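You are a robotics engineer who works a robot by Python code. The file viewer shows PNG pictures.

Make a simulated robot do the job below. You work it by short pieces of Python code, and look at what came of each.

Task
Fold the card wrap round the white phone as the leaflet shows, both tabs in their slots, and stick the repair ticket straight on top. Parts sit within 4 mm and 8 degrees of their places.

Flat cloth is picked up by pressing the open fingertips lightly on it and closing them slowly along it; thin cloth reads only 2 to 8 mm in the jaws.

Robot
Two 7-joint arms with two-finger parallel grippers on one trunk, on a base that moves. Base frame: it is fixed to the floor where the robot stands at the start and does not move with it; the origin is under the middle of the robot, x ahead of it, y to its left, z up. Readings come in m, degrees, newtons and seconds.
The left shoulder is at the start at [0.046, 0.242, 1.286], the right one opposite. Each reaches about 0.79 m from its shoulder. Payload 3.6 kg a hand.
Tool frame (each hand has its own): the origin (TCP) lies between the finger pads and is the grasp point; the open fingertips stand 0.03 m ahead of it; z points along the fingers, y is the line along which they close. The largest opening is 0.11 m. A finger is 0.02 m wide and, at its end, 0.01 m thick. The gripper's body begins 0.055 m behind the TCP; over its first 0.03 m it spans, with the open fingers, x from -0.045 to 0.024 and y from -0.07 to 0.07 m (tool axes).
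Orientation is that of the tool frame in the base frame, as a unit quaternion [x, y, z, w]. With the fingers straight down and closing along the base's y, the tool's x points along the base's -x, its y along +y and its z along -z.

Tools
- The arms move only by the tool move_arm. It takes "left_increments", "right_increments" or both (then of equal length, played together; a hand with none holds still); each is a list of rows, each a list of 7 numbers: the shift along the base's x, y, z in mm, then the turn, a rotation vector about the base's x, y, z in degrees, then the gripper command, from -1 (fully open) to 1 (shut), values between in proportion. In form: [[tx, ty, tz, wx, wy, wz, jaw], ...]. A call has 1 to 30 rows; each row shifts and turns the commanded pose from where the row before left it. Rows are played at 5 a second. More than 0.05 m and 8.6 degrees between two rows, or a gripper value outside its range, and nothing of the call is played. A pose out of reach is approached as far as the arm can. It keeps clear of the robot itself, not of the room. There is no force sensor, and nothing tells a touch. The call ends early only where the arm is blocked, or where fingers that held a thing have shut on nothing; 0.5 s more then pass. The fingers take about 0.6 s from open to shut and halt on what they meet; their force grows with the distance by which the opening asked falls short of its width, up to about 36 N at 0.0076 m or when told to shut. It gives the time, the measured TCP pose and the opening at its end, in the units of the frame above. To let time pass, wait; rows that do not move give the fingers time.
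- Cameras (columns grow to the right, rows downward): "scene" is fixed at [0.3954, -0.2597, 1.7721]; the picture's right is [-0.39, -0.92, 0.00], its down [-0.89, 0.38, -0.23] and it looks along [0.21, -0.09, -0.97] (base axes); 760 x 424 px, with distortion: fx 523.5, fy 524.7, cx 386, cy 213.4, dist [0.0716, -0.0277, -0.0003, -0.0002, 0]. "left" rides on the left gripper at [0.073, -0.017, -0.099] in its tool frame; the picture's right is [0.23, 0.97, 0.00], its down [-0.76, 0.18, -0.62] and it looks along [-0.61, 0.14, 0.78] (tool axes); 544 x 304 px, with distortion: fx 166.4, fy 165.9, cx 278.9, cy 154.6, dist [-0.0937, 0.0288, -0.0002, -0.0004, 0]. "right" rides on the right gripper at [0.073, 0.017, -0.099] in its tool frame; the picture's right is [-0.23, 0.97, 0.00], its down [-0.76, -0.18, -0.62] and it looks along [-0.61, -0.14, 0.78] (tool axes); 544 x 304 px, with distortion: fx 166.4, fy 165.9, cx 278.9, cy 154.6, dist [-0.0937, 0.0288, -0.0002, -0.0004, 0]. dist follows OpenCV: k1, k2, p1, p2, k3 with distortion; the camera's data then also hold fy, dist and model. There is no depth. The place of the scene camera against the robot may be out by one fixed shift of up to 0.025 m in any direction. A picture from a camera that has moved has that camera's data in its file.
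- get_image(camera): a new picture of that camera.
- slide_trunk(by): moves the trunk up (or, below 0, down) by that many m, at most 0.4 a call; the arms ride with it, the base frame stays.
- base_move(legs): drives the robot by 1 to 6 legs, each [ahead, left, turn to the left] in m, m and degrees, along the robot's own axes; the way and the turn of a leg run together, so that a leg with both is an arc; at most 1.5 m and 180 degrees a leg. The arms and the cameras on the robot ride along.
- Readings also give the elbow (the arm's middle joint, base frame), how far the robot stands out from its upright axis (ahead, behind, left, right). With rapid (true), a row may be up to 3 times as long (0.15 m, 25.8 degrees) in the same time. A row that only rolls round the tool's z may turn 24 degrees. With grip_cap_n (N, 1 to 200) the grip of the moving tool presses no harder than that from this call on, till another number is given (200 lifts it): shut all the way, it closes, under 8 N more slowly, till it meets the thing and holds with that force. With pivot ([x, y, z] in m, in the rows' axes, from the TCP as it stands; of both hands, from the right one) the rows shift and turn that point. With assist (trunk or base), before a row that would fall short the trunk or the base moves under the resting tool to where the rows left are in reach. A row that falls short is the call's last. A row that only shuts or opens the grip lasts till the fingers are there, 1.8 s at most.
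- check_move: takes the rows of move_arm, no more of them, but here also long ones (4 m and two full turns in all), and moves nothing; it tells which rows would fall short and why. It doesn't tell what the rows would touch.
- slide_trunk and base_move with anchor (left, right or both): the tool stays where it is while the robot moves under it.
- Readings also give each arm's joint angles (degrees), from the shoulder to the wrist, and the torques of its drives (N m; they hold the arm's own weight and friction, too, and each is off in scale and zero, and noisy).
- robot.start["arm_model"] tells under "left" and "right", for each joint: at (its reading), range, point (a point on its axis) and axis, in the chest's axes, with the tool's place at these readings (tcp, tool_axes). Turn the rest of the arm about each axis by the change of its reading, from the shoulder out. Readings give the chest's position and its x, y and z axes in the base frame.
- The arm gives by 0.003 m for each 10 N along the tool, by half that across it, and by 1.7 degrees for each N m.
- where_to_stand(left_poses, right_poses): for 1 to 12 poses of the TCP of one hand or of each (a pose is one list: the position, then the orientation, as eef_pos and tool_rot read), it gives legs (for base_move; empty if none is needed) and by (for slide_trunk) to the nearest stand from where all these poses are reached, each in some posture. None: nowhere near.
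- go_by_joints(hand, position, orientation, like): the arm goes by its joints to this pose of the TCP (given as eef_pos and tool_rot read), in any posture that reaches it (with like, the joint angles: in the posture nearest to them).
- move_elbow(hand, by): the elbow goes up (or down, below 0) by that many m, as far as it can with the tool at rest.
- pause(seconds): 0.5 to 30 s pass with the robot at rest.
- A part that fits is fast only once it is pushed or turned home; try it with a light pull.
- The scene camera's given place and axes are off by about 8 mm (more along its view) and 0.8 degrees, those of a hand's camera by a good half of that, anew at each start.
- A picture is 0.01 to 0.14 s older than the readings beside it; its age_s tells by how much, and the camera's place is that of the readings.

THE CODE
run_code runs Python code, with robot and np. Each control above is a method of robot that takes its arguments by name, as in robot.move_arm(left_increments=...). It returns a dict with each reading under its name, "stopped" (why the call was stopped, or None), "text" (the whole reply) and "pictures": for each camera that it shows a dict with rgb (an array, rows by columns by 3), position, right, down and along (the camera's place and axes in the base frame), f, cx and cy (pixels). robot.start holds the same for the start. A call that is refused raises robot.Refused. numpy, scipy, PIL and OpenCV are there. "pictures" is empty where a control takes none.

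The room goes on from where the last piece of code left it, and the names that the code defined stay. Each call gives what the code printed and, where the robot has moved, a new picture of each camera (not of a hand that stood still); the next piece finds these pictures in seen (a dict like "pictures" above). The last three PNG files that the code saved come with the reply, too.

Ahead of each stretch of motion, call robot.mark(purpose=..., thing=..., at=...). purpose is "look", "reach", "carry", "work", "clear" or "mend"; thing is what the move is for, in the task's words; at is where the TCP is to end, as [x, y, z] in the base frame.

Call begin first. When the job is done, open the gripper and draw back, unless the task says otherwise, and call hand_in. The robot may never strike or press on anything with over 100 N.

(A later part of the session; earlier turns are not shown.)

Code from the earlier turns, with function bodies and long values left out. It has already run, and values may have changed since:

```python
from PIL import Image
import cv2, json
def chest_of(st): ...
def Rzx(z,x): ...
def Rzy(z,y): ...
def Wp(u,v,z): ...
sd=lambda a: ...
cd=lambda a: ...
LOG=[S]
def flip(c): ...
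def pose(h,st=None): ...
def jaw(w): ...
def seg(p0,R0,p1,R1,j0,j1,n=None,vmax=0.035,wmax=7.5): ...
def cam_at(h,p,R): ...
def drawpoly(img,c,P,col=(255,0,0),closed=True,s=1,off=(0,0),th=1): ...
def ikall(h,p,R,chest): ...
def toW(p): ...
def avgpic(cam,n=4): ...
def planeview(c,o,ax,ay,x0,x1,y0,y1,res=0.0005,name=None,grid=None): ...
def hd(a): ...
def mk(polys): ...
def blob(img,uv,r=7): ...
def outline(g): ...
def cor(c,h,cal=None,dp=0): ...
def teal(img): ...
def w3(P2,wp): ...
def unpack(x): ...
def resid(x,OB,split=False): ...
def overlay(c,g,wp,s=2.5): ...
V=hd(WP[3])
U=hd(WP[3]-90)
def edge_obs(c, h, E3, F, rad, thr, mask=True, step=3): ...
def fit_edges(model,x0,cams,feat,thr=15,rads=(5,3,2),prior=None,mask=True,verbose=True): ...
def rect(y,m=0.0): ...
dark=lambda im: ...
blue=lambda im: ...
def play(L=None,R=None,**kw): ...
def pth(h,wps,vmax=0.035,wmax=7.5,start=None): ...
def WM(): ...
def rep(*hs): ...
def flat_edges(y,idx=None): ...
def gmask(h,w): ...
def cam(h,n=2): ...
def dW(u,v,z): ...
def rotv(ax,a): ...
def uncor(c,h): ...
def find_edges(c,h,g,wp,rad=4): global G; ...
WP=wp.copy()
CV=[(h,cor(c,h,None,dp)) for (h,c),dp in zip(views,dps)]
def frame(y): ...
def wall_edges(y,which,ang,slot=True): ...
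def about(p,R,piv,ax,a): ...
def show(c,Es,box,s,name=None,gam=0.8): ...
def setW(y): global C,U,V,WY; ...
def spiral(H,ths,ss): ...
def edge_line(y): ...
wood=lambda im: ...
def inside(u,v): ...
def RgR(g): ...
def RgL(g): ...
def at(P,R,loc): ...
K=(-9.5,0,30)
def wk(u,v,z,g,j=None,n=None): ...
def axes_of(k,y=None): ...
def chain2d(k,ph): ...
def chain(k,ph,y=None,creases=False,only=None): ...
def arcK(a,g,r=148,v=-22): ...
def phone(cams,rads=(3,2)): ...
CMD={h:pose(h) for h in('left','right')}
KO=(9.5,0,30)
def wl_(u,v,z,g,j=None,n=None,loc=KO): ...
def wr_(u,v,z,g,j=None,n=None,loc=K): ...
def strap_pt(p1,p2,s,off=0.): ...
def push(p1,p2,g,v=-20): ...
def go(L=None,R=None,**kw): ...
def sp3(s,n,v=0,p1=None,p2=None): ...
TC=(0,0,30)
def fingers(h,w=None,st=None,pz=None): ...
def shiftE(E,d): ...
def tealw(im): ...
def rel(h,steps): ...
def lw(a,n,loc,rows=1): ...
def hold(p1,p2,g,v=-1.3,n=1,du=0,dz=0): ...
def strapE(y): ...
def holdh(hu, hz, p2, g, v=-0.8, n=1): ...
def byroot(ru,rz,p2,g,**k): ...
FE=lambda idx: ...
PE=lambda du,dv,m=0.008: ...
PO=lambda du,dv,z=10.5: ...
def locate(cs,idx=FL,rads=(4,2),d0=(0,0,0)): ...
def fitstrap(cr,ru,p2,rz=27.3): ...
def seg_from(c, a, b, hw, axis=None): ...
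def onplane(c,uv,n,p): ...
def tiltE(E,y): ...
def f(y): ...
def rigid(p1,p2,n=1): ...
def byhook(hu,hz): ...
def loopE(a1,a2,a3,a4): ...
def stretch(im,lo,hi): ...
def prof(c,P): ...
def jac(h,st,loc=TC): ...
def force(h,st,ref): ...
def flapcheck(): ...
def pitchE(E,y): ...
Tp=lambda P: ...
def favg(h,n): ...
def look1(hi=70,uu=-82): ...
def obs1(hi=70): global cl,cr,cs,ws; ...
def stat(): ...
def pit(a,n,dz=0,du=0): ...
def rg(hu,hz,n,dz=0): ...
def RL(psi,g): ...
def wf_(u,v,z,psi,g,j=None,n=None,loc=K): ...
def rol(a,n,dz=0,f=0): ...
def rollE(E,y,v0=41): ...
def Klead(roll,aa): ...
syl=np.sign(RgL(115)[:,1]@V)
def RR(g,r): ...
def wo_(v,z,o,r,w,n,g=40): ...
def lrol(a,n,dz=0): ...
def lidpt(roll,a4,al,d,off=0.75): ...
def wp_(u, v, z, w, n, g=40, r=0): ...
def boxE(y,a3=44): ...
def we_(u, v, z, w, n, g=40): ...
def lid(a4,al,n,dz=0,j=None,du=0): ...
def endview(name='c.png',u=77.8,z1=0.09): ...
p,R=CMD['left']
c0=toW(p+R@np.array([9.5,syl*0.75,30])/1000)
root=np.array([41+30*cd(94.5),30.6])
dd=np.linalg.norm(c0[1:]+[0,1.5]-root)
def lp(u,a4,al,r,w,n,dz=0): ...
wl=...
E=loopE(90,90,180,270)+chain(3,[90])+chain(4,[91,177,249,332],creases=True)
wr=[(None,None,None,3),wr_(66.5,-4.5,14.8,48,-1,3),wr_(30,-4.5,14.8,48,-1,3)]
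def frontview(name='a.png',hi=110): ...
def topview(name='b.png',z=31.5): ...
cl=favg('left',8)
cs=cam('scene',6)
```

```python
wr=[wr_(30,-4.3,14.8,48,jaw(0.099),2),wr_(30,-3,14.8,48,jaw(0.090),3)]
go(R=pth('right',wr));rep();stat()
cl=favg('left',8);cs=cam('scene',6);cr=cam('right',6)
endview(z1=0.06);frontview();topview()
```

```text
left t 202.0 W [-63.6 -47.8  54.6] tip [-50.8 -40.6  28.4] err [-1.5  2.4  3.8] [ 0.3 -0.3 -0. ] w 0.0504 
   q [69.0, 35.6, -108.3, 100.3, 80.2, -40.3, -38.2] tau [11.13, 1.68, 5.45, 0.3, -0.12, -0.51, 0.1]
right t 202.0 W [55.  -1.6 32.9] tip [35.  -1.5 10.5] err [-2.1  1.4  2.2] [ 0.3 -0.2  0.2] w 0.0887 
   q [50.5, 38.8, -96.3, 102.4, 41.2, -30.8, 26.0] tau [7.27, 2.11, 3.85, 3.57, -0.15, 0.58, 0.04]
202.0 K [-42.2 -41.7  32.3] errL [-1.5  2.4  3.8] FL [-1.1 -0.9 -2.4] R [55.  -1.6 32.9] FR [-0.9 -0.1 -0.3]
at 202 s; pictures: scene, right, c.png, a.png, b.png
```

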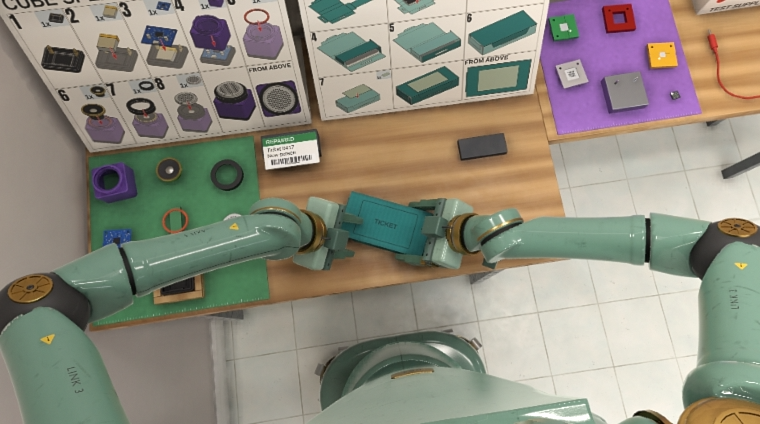

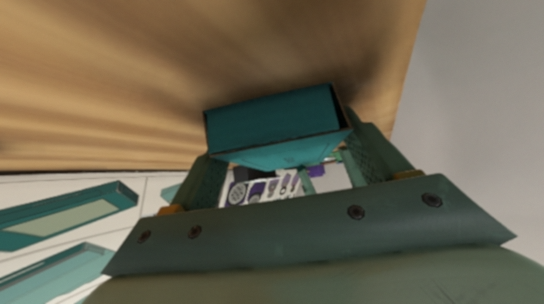

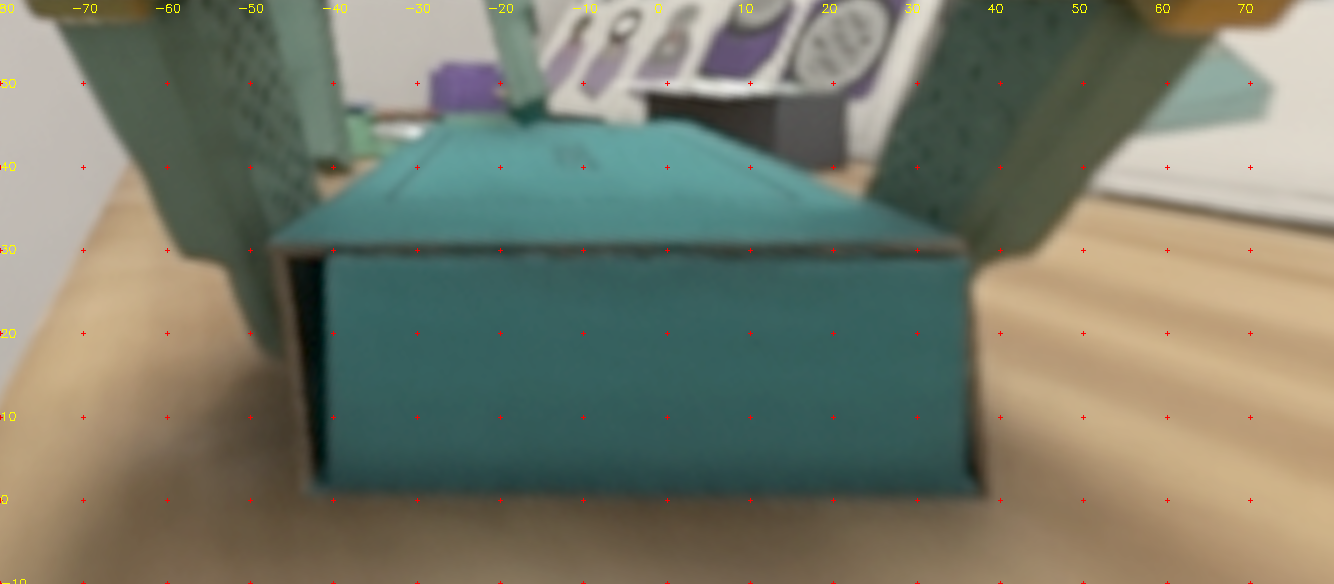

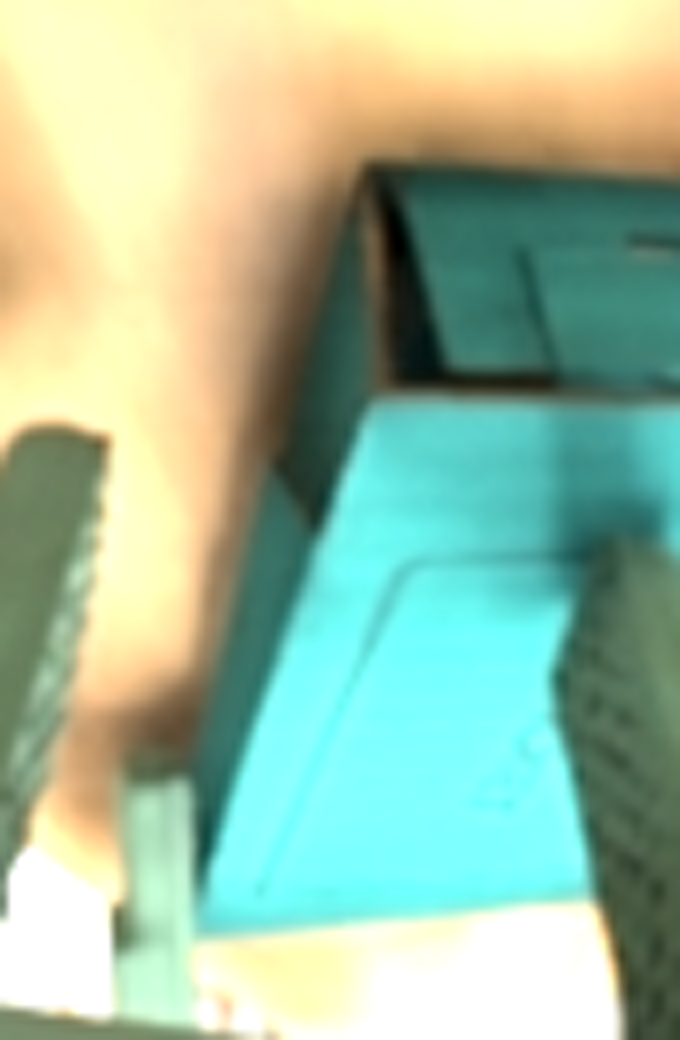

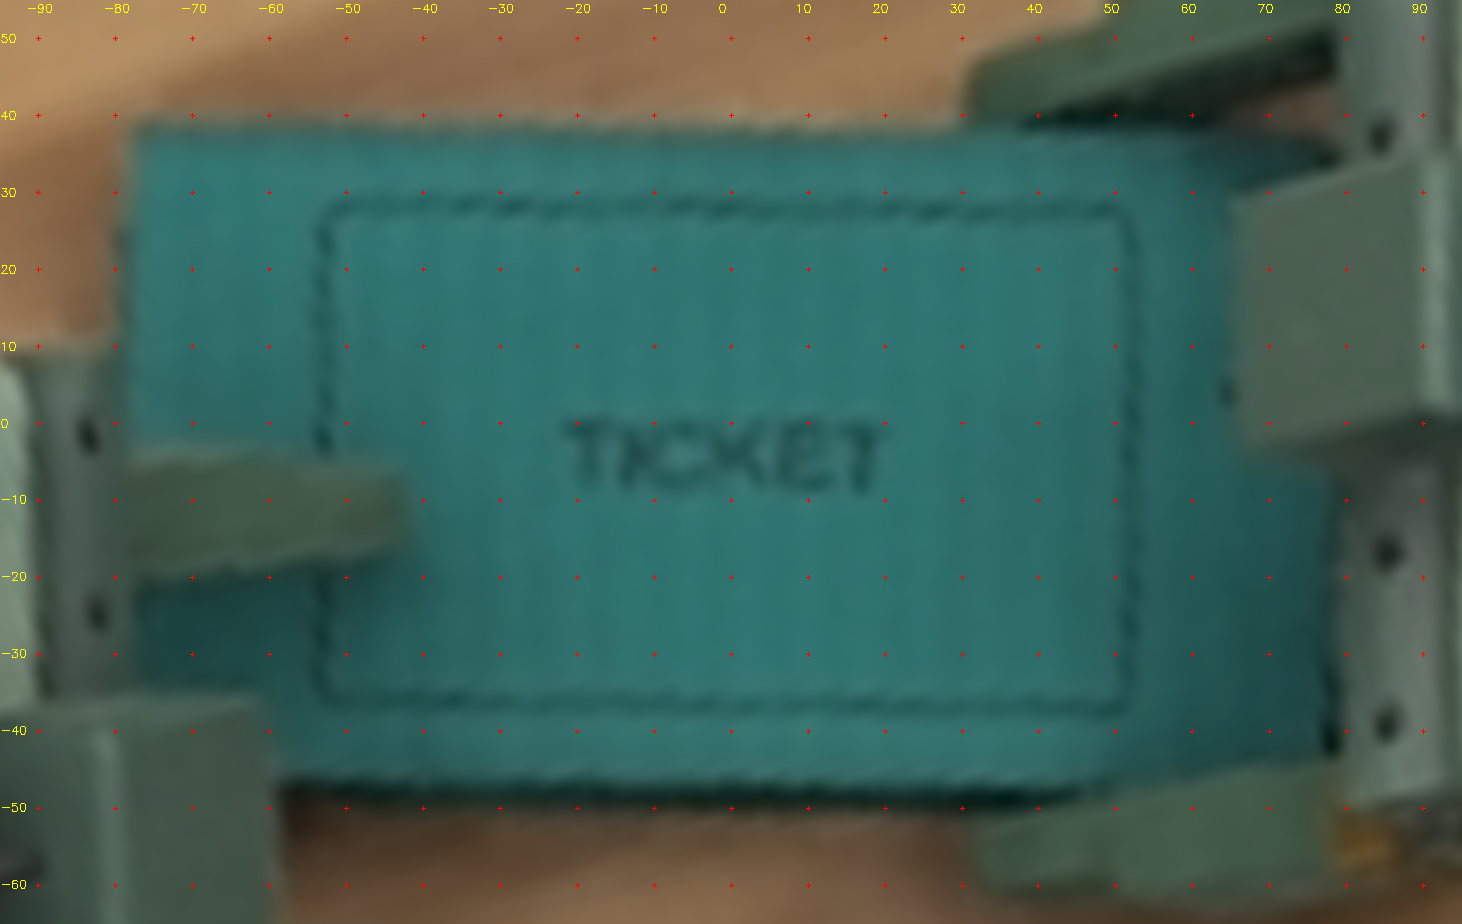

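```python
wr=[wr_(30,-2.8,14.5,48,jaw(0.082),3),(None,None,None,3)]
go(R=pth('right',wr));rep();stat()
cl=favg('left',8);cs=cam('scene',6);cr=cam('right',6)
endview(z1=0.06);frontview();topview()
```

```text
left t 203.6 W [-63.6 -47.9  53.9] tip [-50.8 -40.7  27.7] err [-1.5  2.2  3.1] [ 0.3 -0.2 -0. ] w 0.0506 
   q [69.0, 35.5, -108.3, 100.2, 80.1, -40.3, -38.1] tau [10.74, 1.59, 4.74, 0.82, 0.09, -0.66, 0.13]
right t 203.6 W [54.6 -3.8 32.1] tip [34.5 -3.8  9.8] err [-2.6 -1.   1.7] [ 0.2 -0.   0.4] w 0.0861 
   q [50.8, 38.8, -96.5, 102.2, 41.5, -30.6, 25.7] tau [7.44, 1.26, 4.67, 3.14, -0.13, 0.8, 0.21]
203.6 K [-42.2 -41.8  31.6] errL [-1.5  2.2  3.1] FL [-1.  -2.9 -1.8] R [54.6 -3.8 32.1] FR [-4.6  0.9 -2.1]
at 204 s; pictures: scene, right, c.png, a.png, b.png
```

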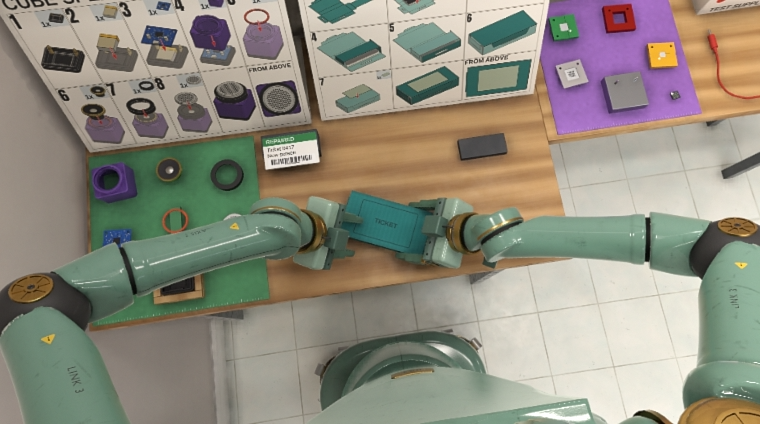

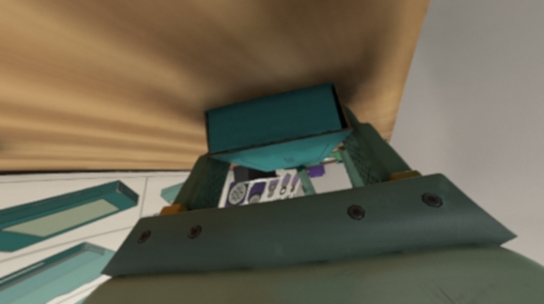

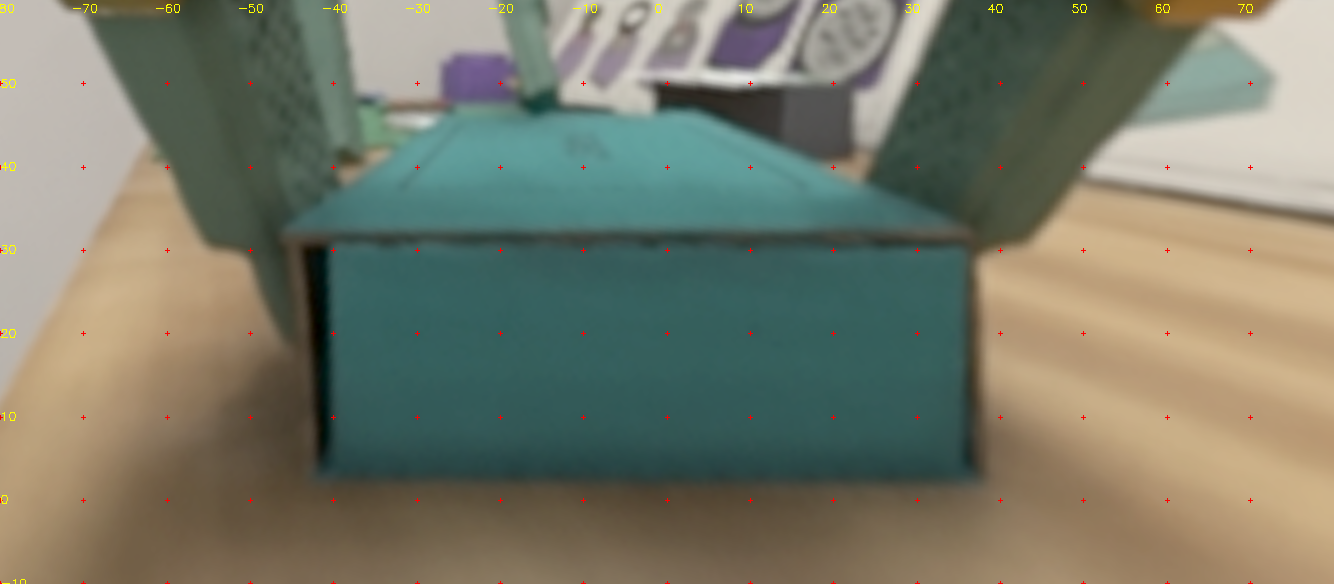

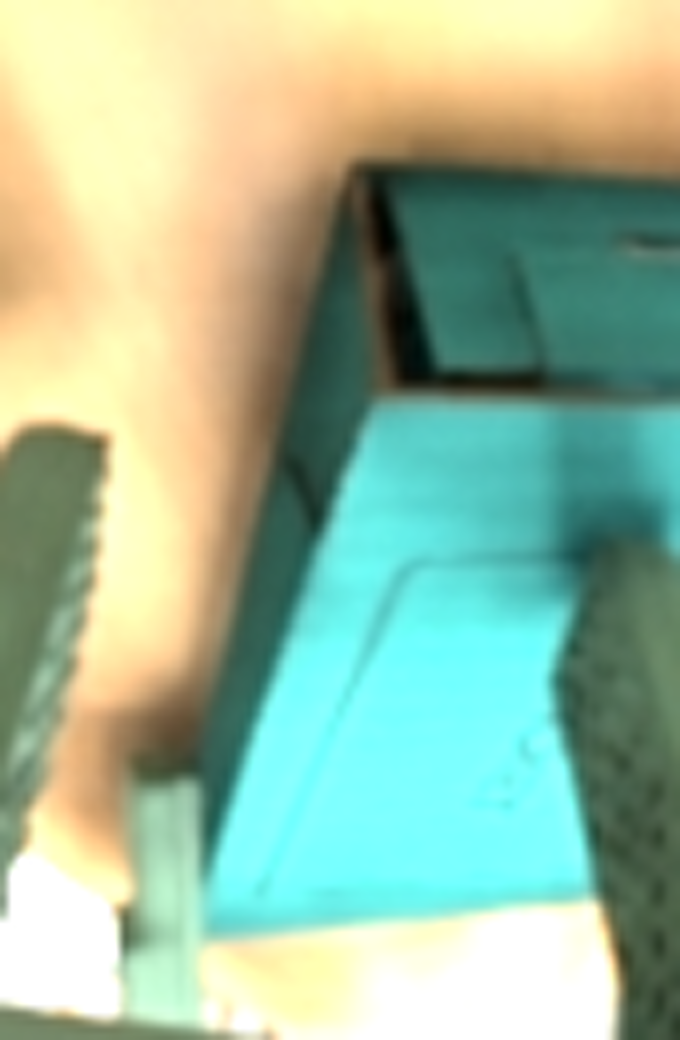

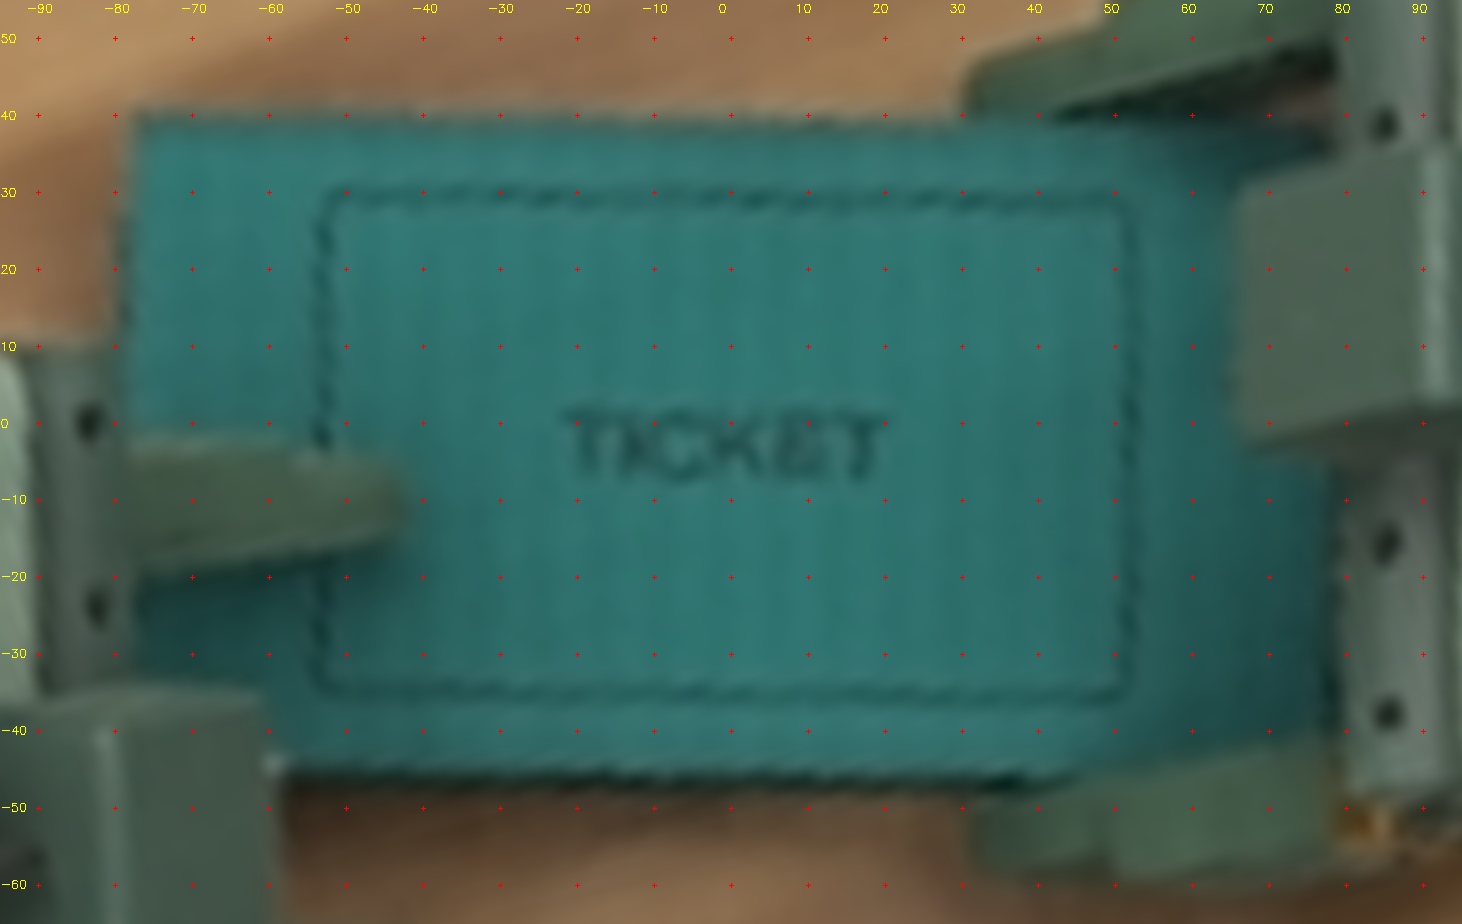

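```python
def li(u,v,z,w,n,r=15):
    Rr=rotv(U,r)@RgL(115);return (at(Wp(u,v,z-1.5),Rr,(9.5,-syl*w/2,30)),Rr,jaw(w/1000),n)
print(toW(CMD['left'][0]+CMD['left'][1]@np.array([9.5,-25,30])/1000))
wl=[li(-56,-65,21,58,2),li(-34,-53,14.5,84,3)]
robot.mark(purpose='work',thing='card wrap tab',at=li(-34,-44,14.5,84,1)[0].tolist())
go(L=pth('left',wl));REFT=LOG[-1]
go(L=pth('left',[li(-34,-38,14.5,84,4),(None,None,None,2)]),R=rel('right',[(0,0,0,2),(0,-2,-1,2)]));rep();stat()
cl=favg('left',8);cs=cam('scene',6);cr=cam('right',6)
endview(z1=0.06);show(cl,[],(170,30,400,190),6,'a.png',0.6);topview()
```

```text
[-58.     -66.2089  14.1476]
left t 206.3 W [-38.5  -7.   54.6] tip [-25.8  -0.5  28.2] err [-0.4 -1.5  0.6] [-0.9 -0.  -0.2] w 0.0853 
   q [69.9, 27.1, -106.8, 91.4, 87.1, -43.0, -40.2] tau [16.64, -0.27, 9.61, -0.58, -0.76, 0.66, -0.01]
right t 206.3 W [55.9 -1.1 31.6] tip [35.8 -0.6  9.3] err [-1.3  3.7  2.2] [ 0.4 -0.1 -0.9] w 0.0858 
   q [49.4, 38.8, -95.0, 102.4, 40.0, -31.8, 27.5] tau [4.1, -0.86, 1.84, 4.65, 0.18, 0.58, -0.18]
206.3 K [-17.2  -1.5  32.1] errL [-0.4 -1.5  0.6] FL [ 0.2  8.2 -1.4] R [55.9 -1.1 31.6] FR [-3.1 -3.9 -5.1]
at 206 s; pictures: scene, left, c.png, a.png, b.png
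```

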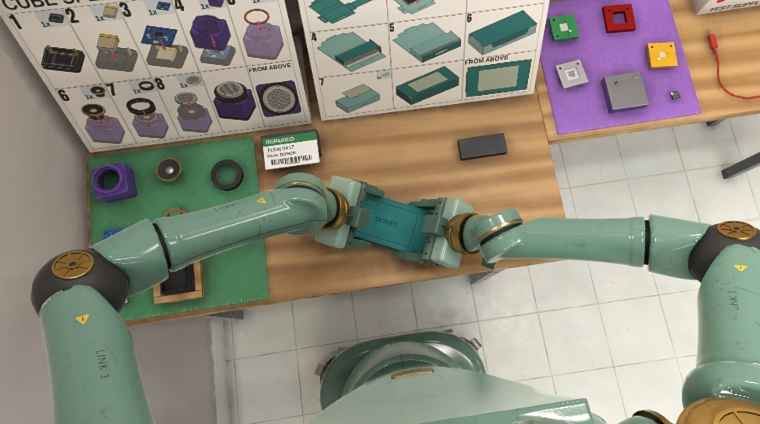

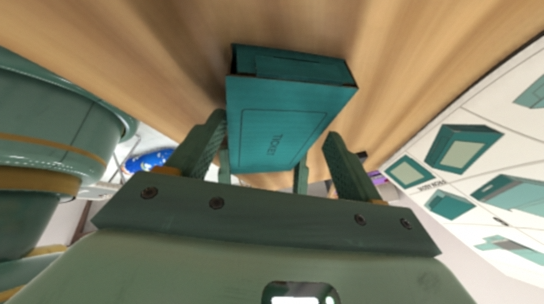

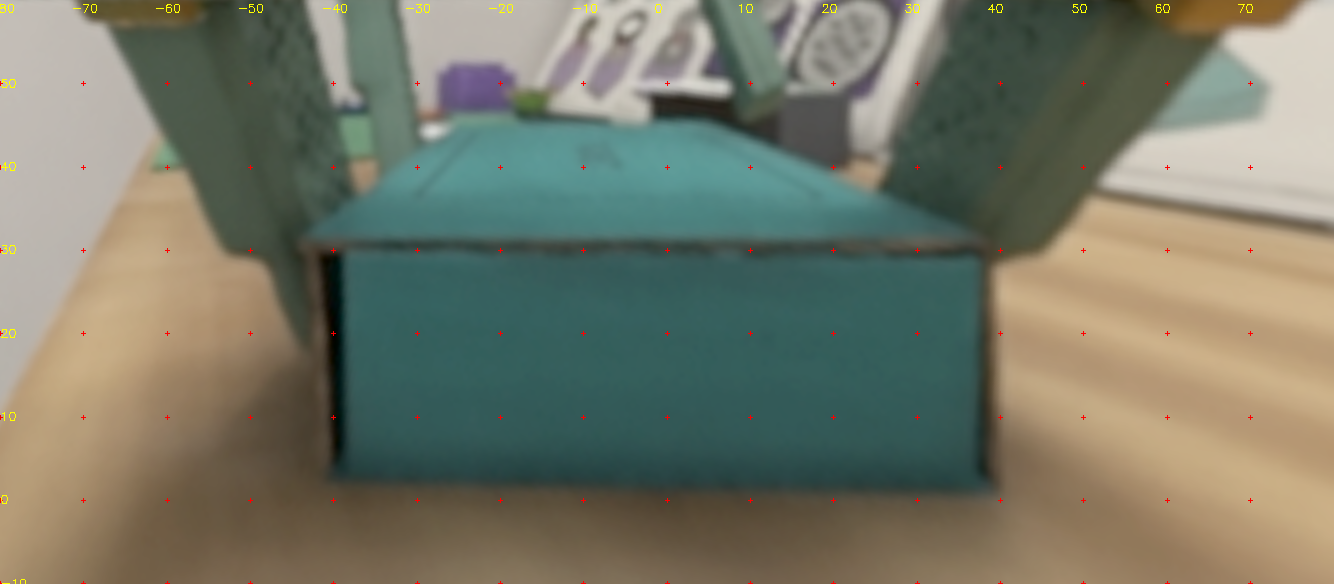

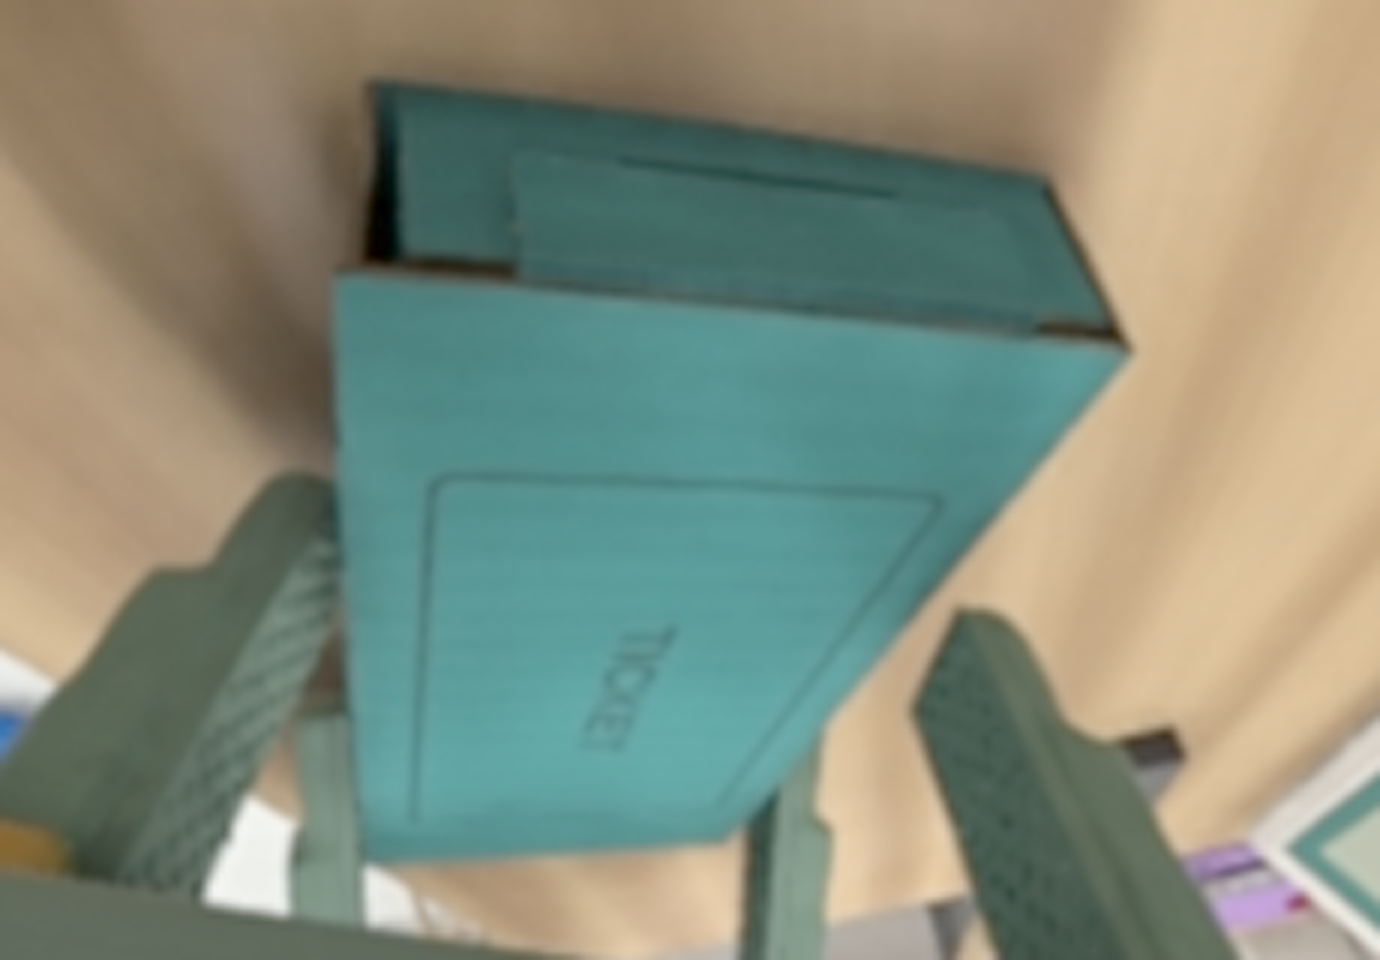

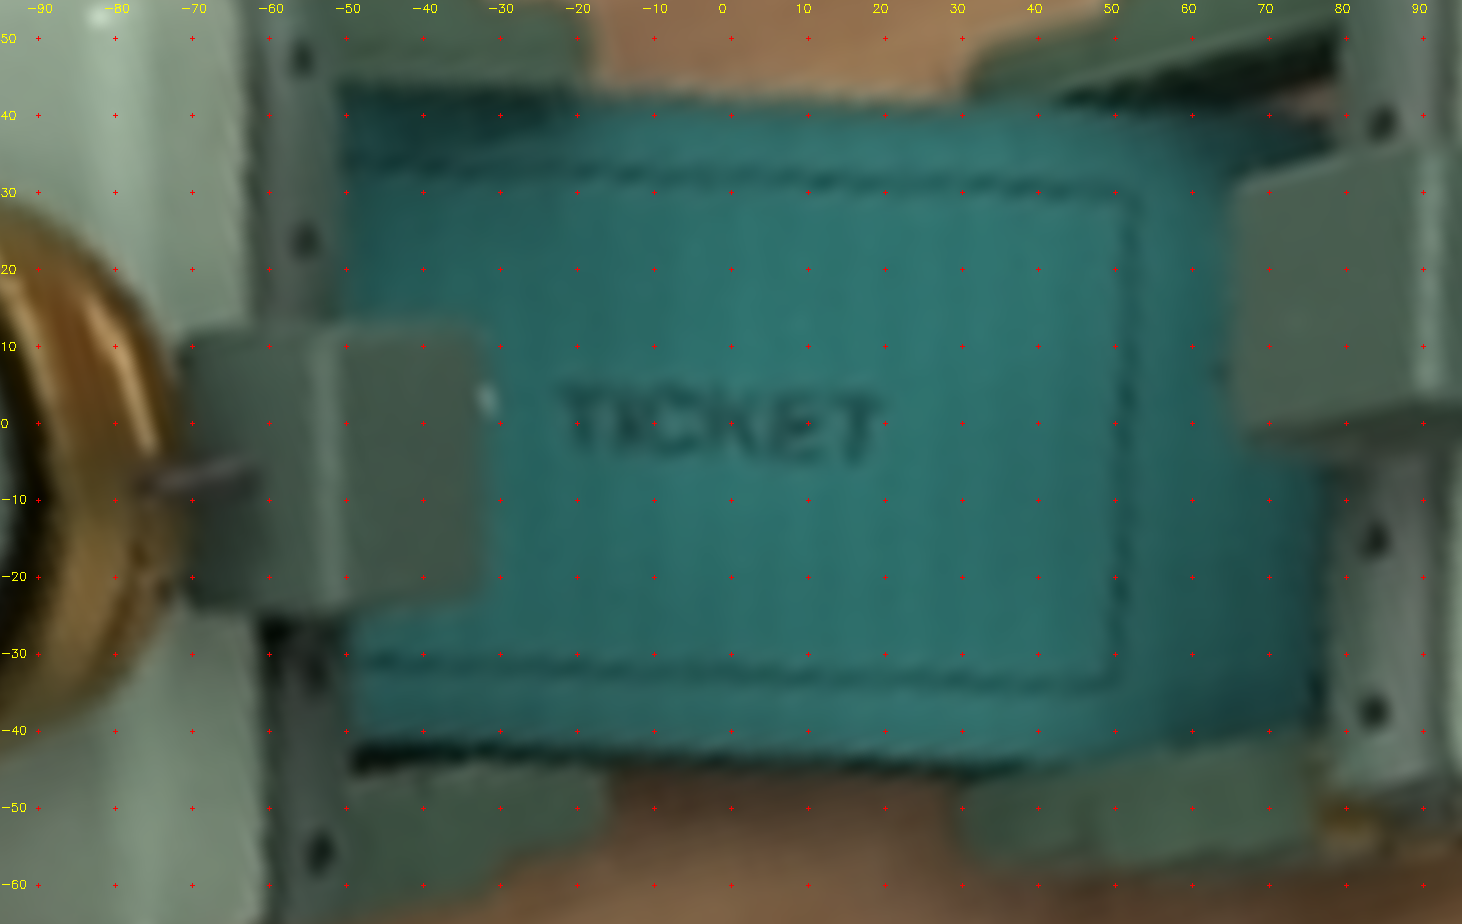

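```python
print('from initial',toW(np.r_[WP[:2],0.8]))
wl=[li(-36,-50,16,84,2),li(-60,-82,21,84,3,r=17)]
robot.mark(purpose='clear',thing='card wrap',at=wl[-1][0].tolist())
go(L=pth('left',wl),R=rel('right',[(0,2,1,2),(0,0,0,1),(0,0,0,3,jaw(0.104))]));rep()
cl=favg('left',10);cs=cam('scene',6);cr=cam('right',6)
endview(z1=0.06);show(cl,[],(200,40,390,190),7,'a.png',0.6);topview()
```

```text
from initial [-39.5809  -9.2015   0.    ]
left t 207.7 W [-64.9 -50.   63.1] tip [-52.3 -42.   37.1] err [-0.8  1.   1.5] [-0.1  0.   0.2] w 0.0844 
   q [69.7, 36.9, -108.4, 102.9, 76.6, -40.1, -35.2] tau [12.59, 0.16, 7.33, 1.2, 0.03, 0.01, 0.03]
right t 207.7 W [56.  -3.4 31.3] tip [36.  -3.5  8.9] err [-1.1 -0.6  0.9] [-0.2 -0.2  0.2] w 0.1036 
   q [50.7, 38.7, -96.5, 102.1, 41.8, -30.5, 25.9] tau [7.5, 1.41, 4.03, 3.52, -0.14, 0.64, 0.0]
at 208 s; pictures: scene, right, left, c.png, a.png, b.png
```

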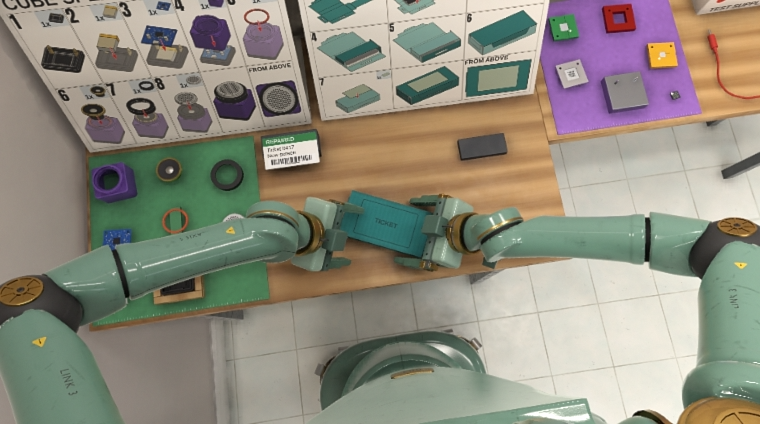

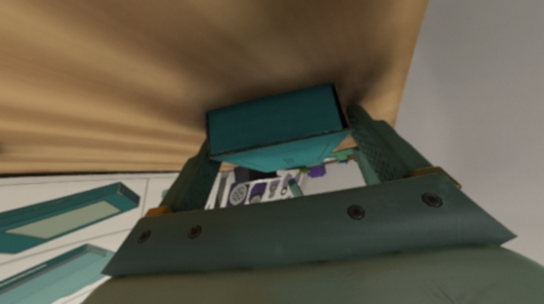

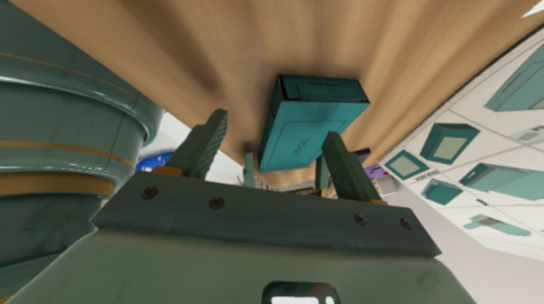

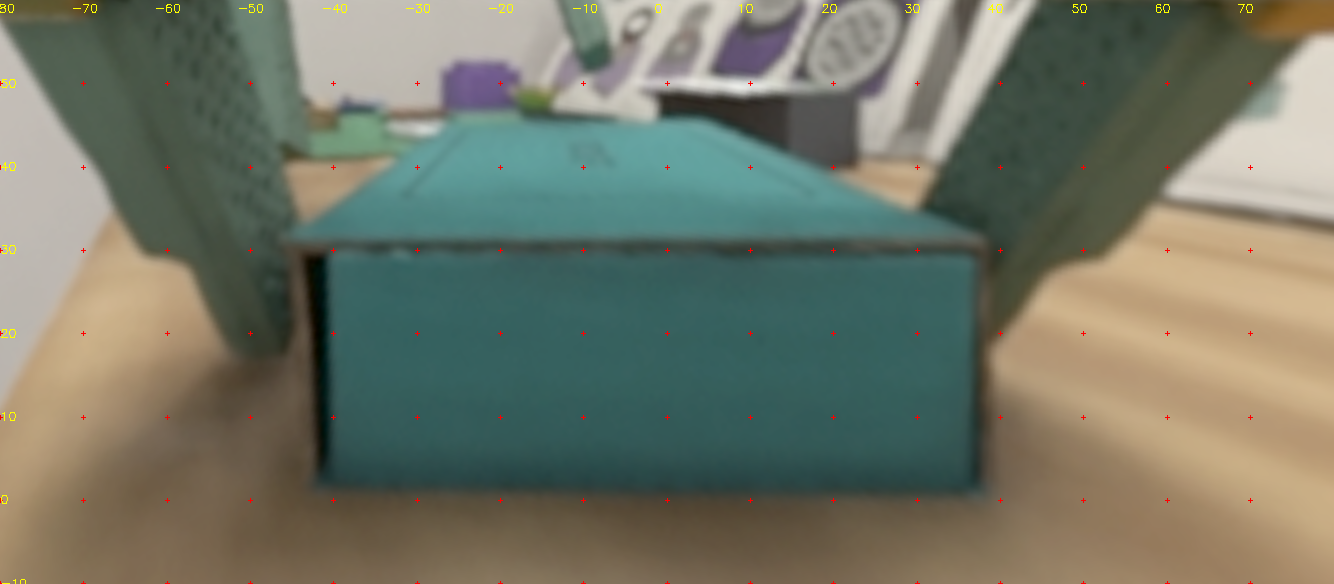

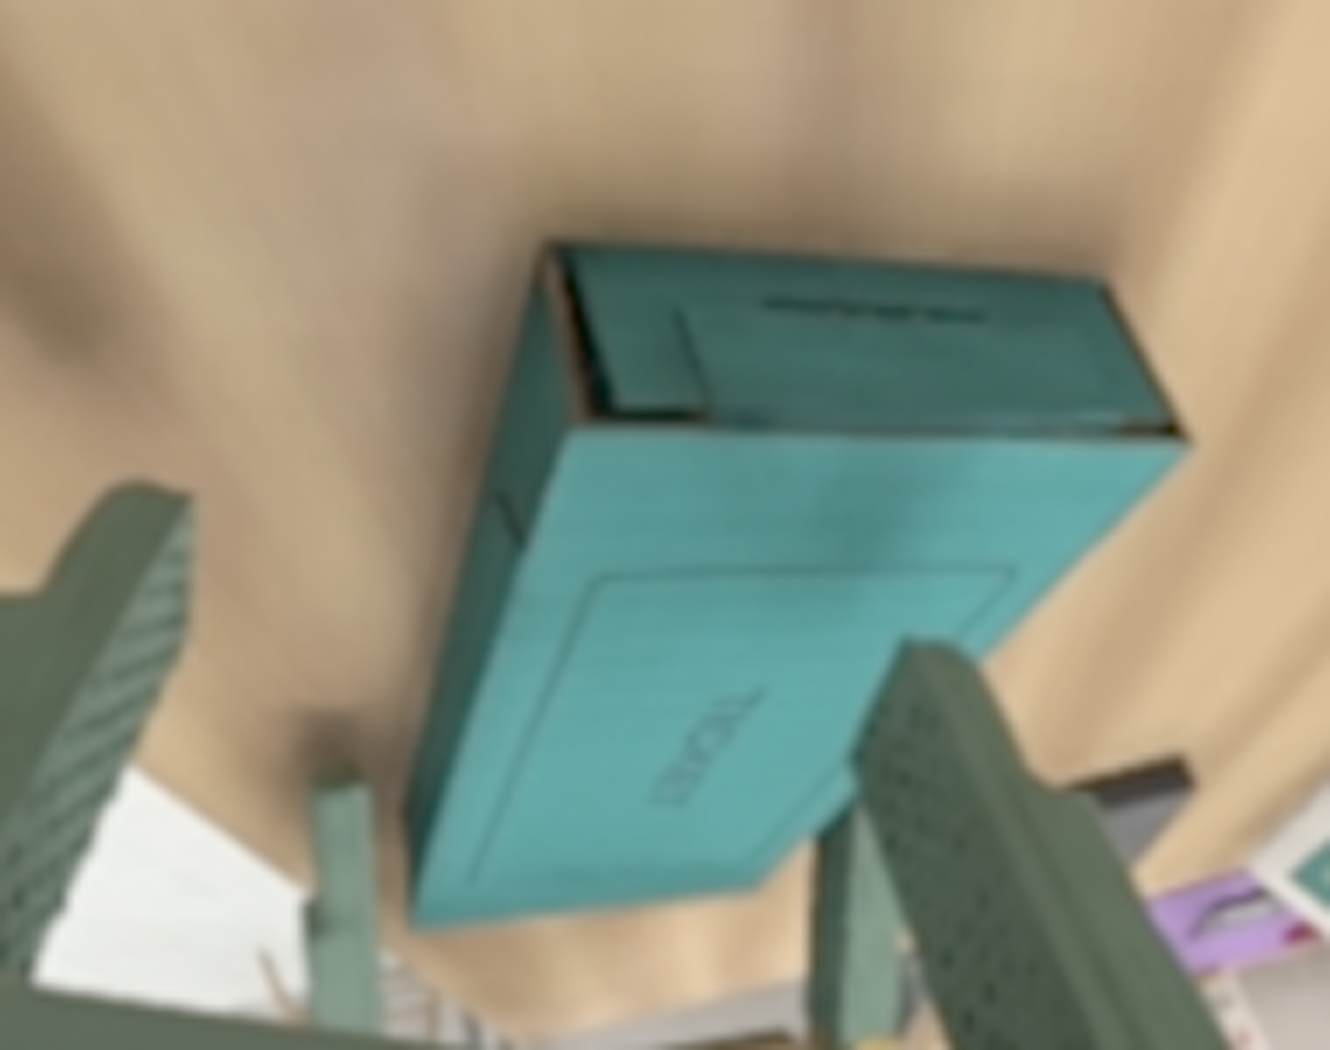

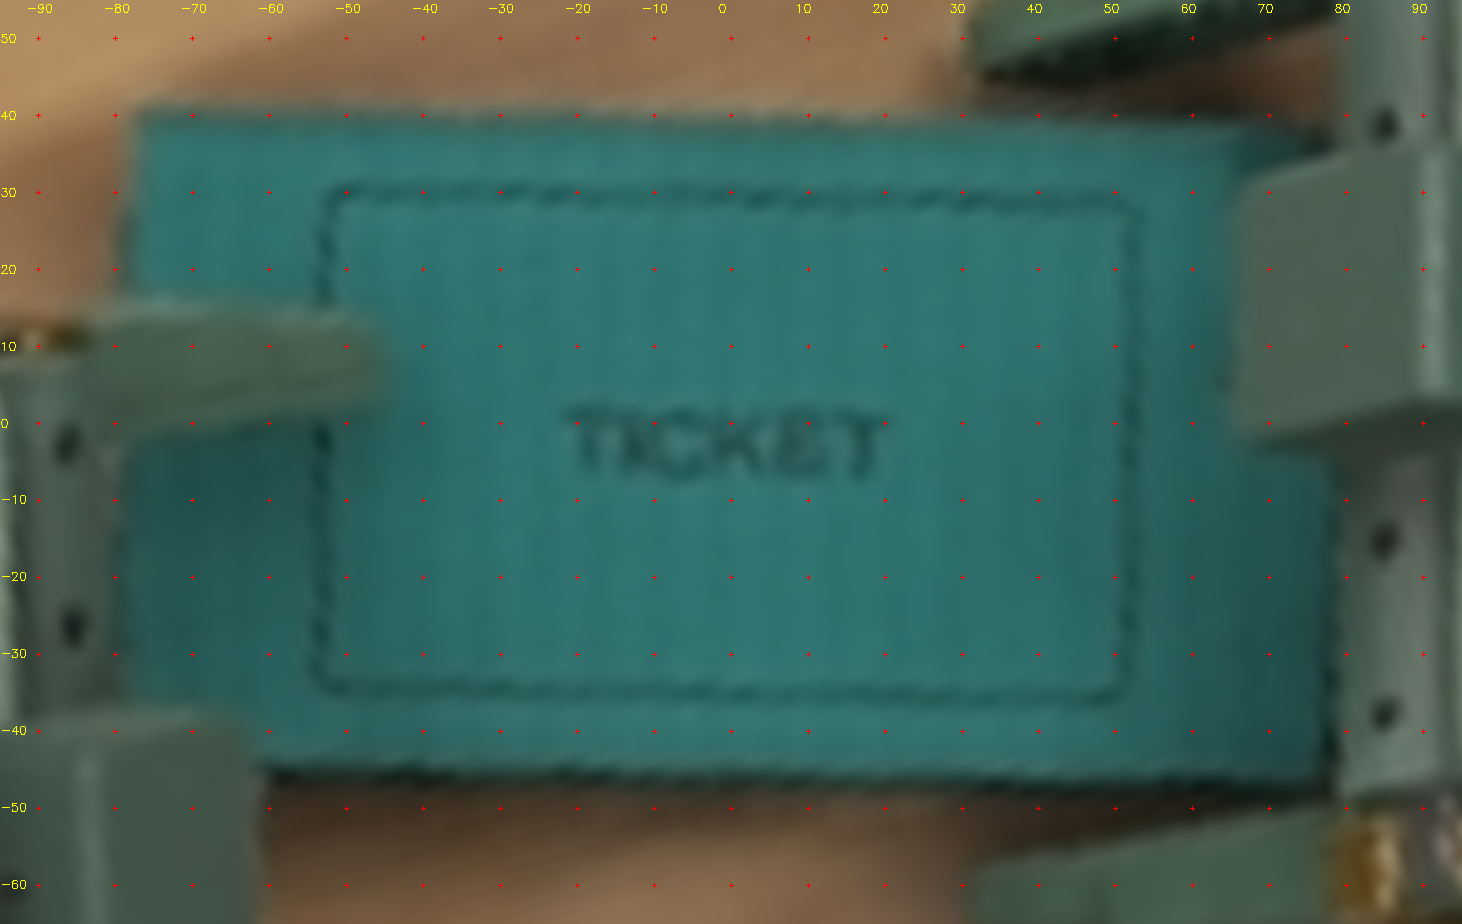

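```python
print(K,KO,TC)
rep()
```

```text
(-9.5, 0, 30) (9.5, 0, 30) (0, 0, 30)
left t 207.7 W [-64.9 -50.   63.1] tip [-52.3 -42.   37.1] err [-0.8  1.   1.5] [-0.1  0.   0.2] w 0.0844 
   q [69.7, 36.9, -108.4, 102.9, 76.6, -40.1, -35.2] tau [12.59, 0.16, 7.33, 1.2, 0.03, 0.01, 0.03]
right t 207.7 W [56.  -3.4 31.3] tip [36.  -3.5  8.9] err [-1.1 -0.6  0.9] [-0.2 -0.2  0.2] w 0.1036 
   q [50.7, 38.7, -96.5, 102.1, 41.8, -30.5, 25.9] tau [7.5, 1.41, 4.03, 3.52, -0.14, 0.64, 0.0]
at 208 s; pictures: none, as the robot has not moved
```

```python
cs=cam('scene',6);cl=cam('left',3);cr=cam('right',3)
Image.fromarray(cv2.resize(cs['rgb'],None,fx=2,fy=2,interpolation=cv2.INTER_CUBIC)).save('a.png')
Image.fromarray(np.vstack([cv2.resize(c['rgb'],None,fx=2,fy=2,interpolation=cv2.INTER_CUBIC) for c in (cl,cr)])).save('b.png')
T0=np.array([0.768,-0.211,0.840])
planeview(cs,T0,hd(-14-90),hd(-14),-0.1,0.1,-0.07,0.07,0.0002,'c.png',0.01);print(len(CV))
```

```text
14
at 208 s; pictures: a.png, b.png, c.png
```

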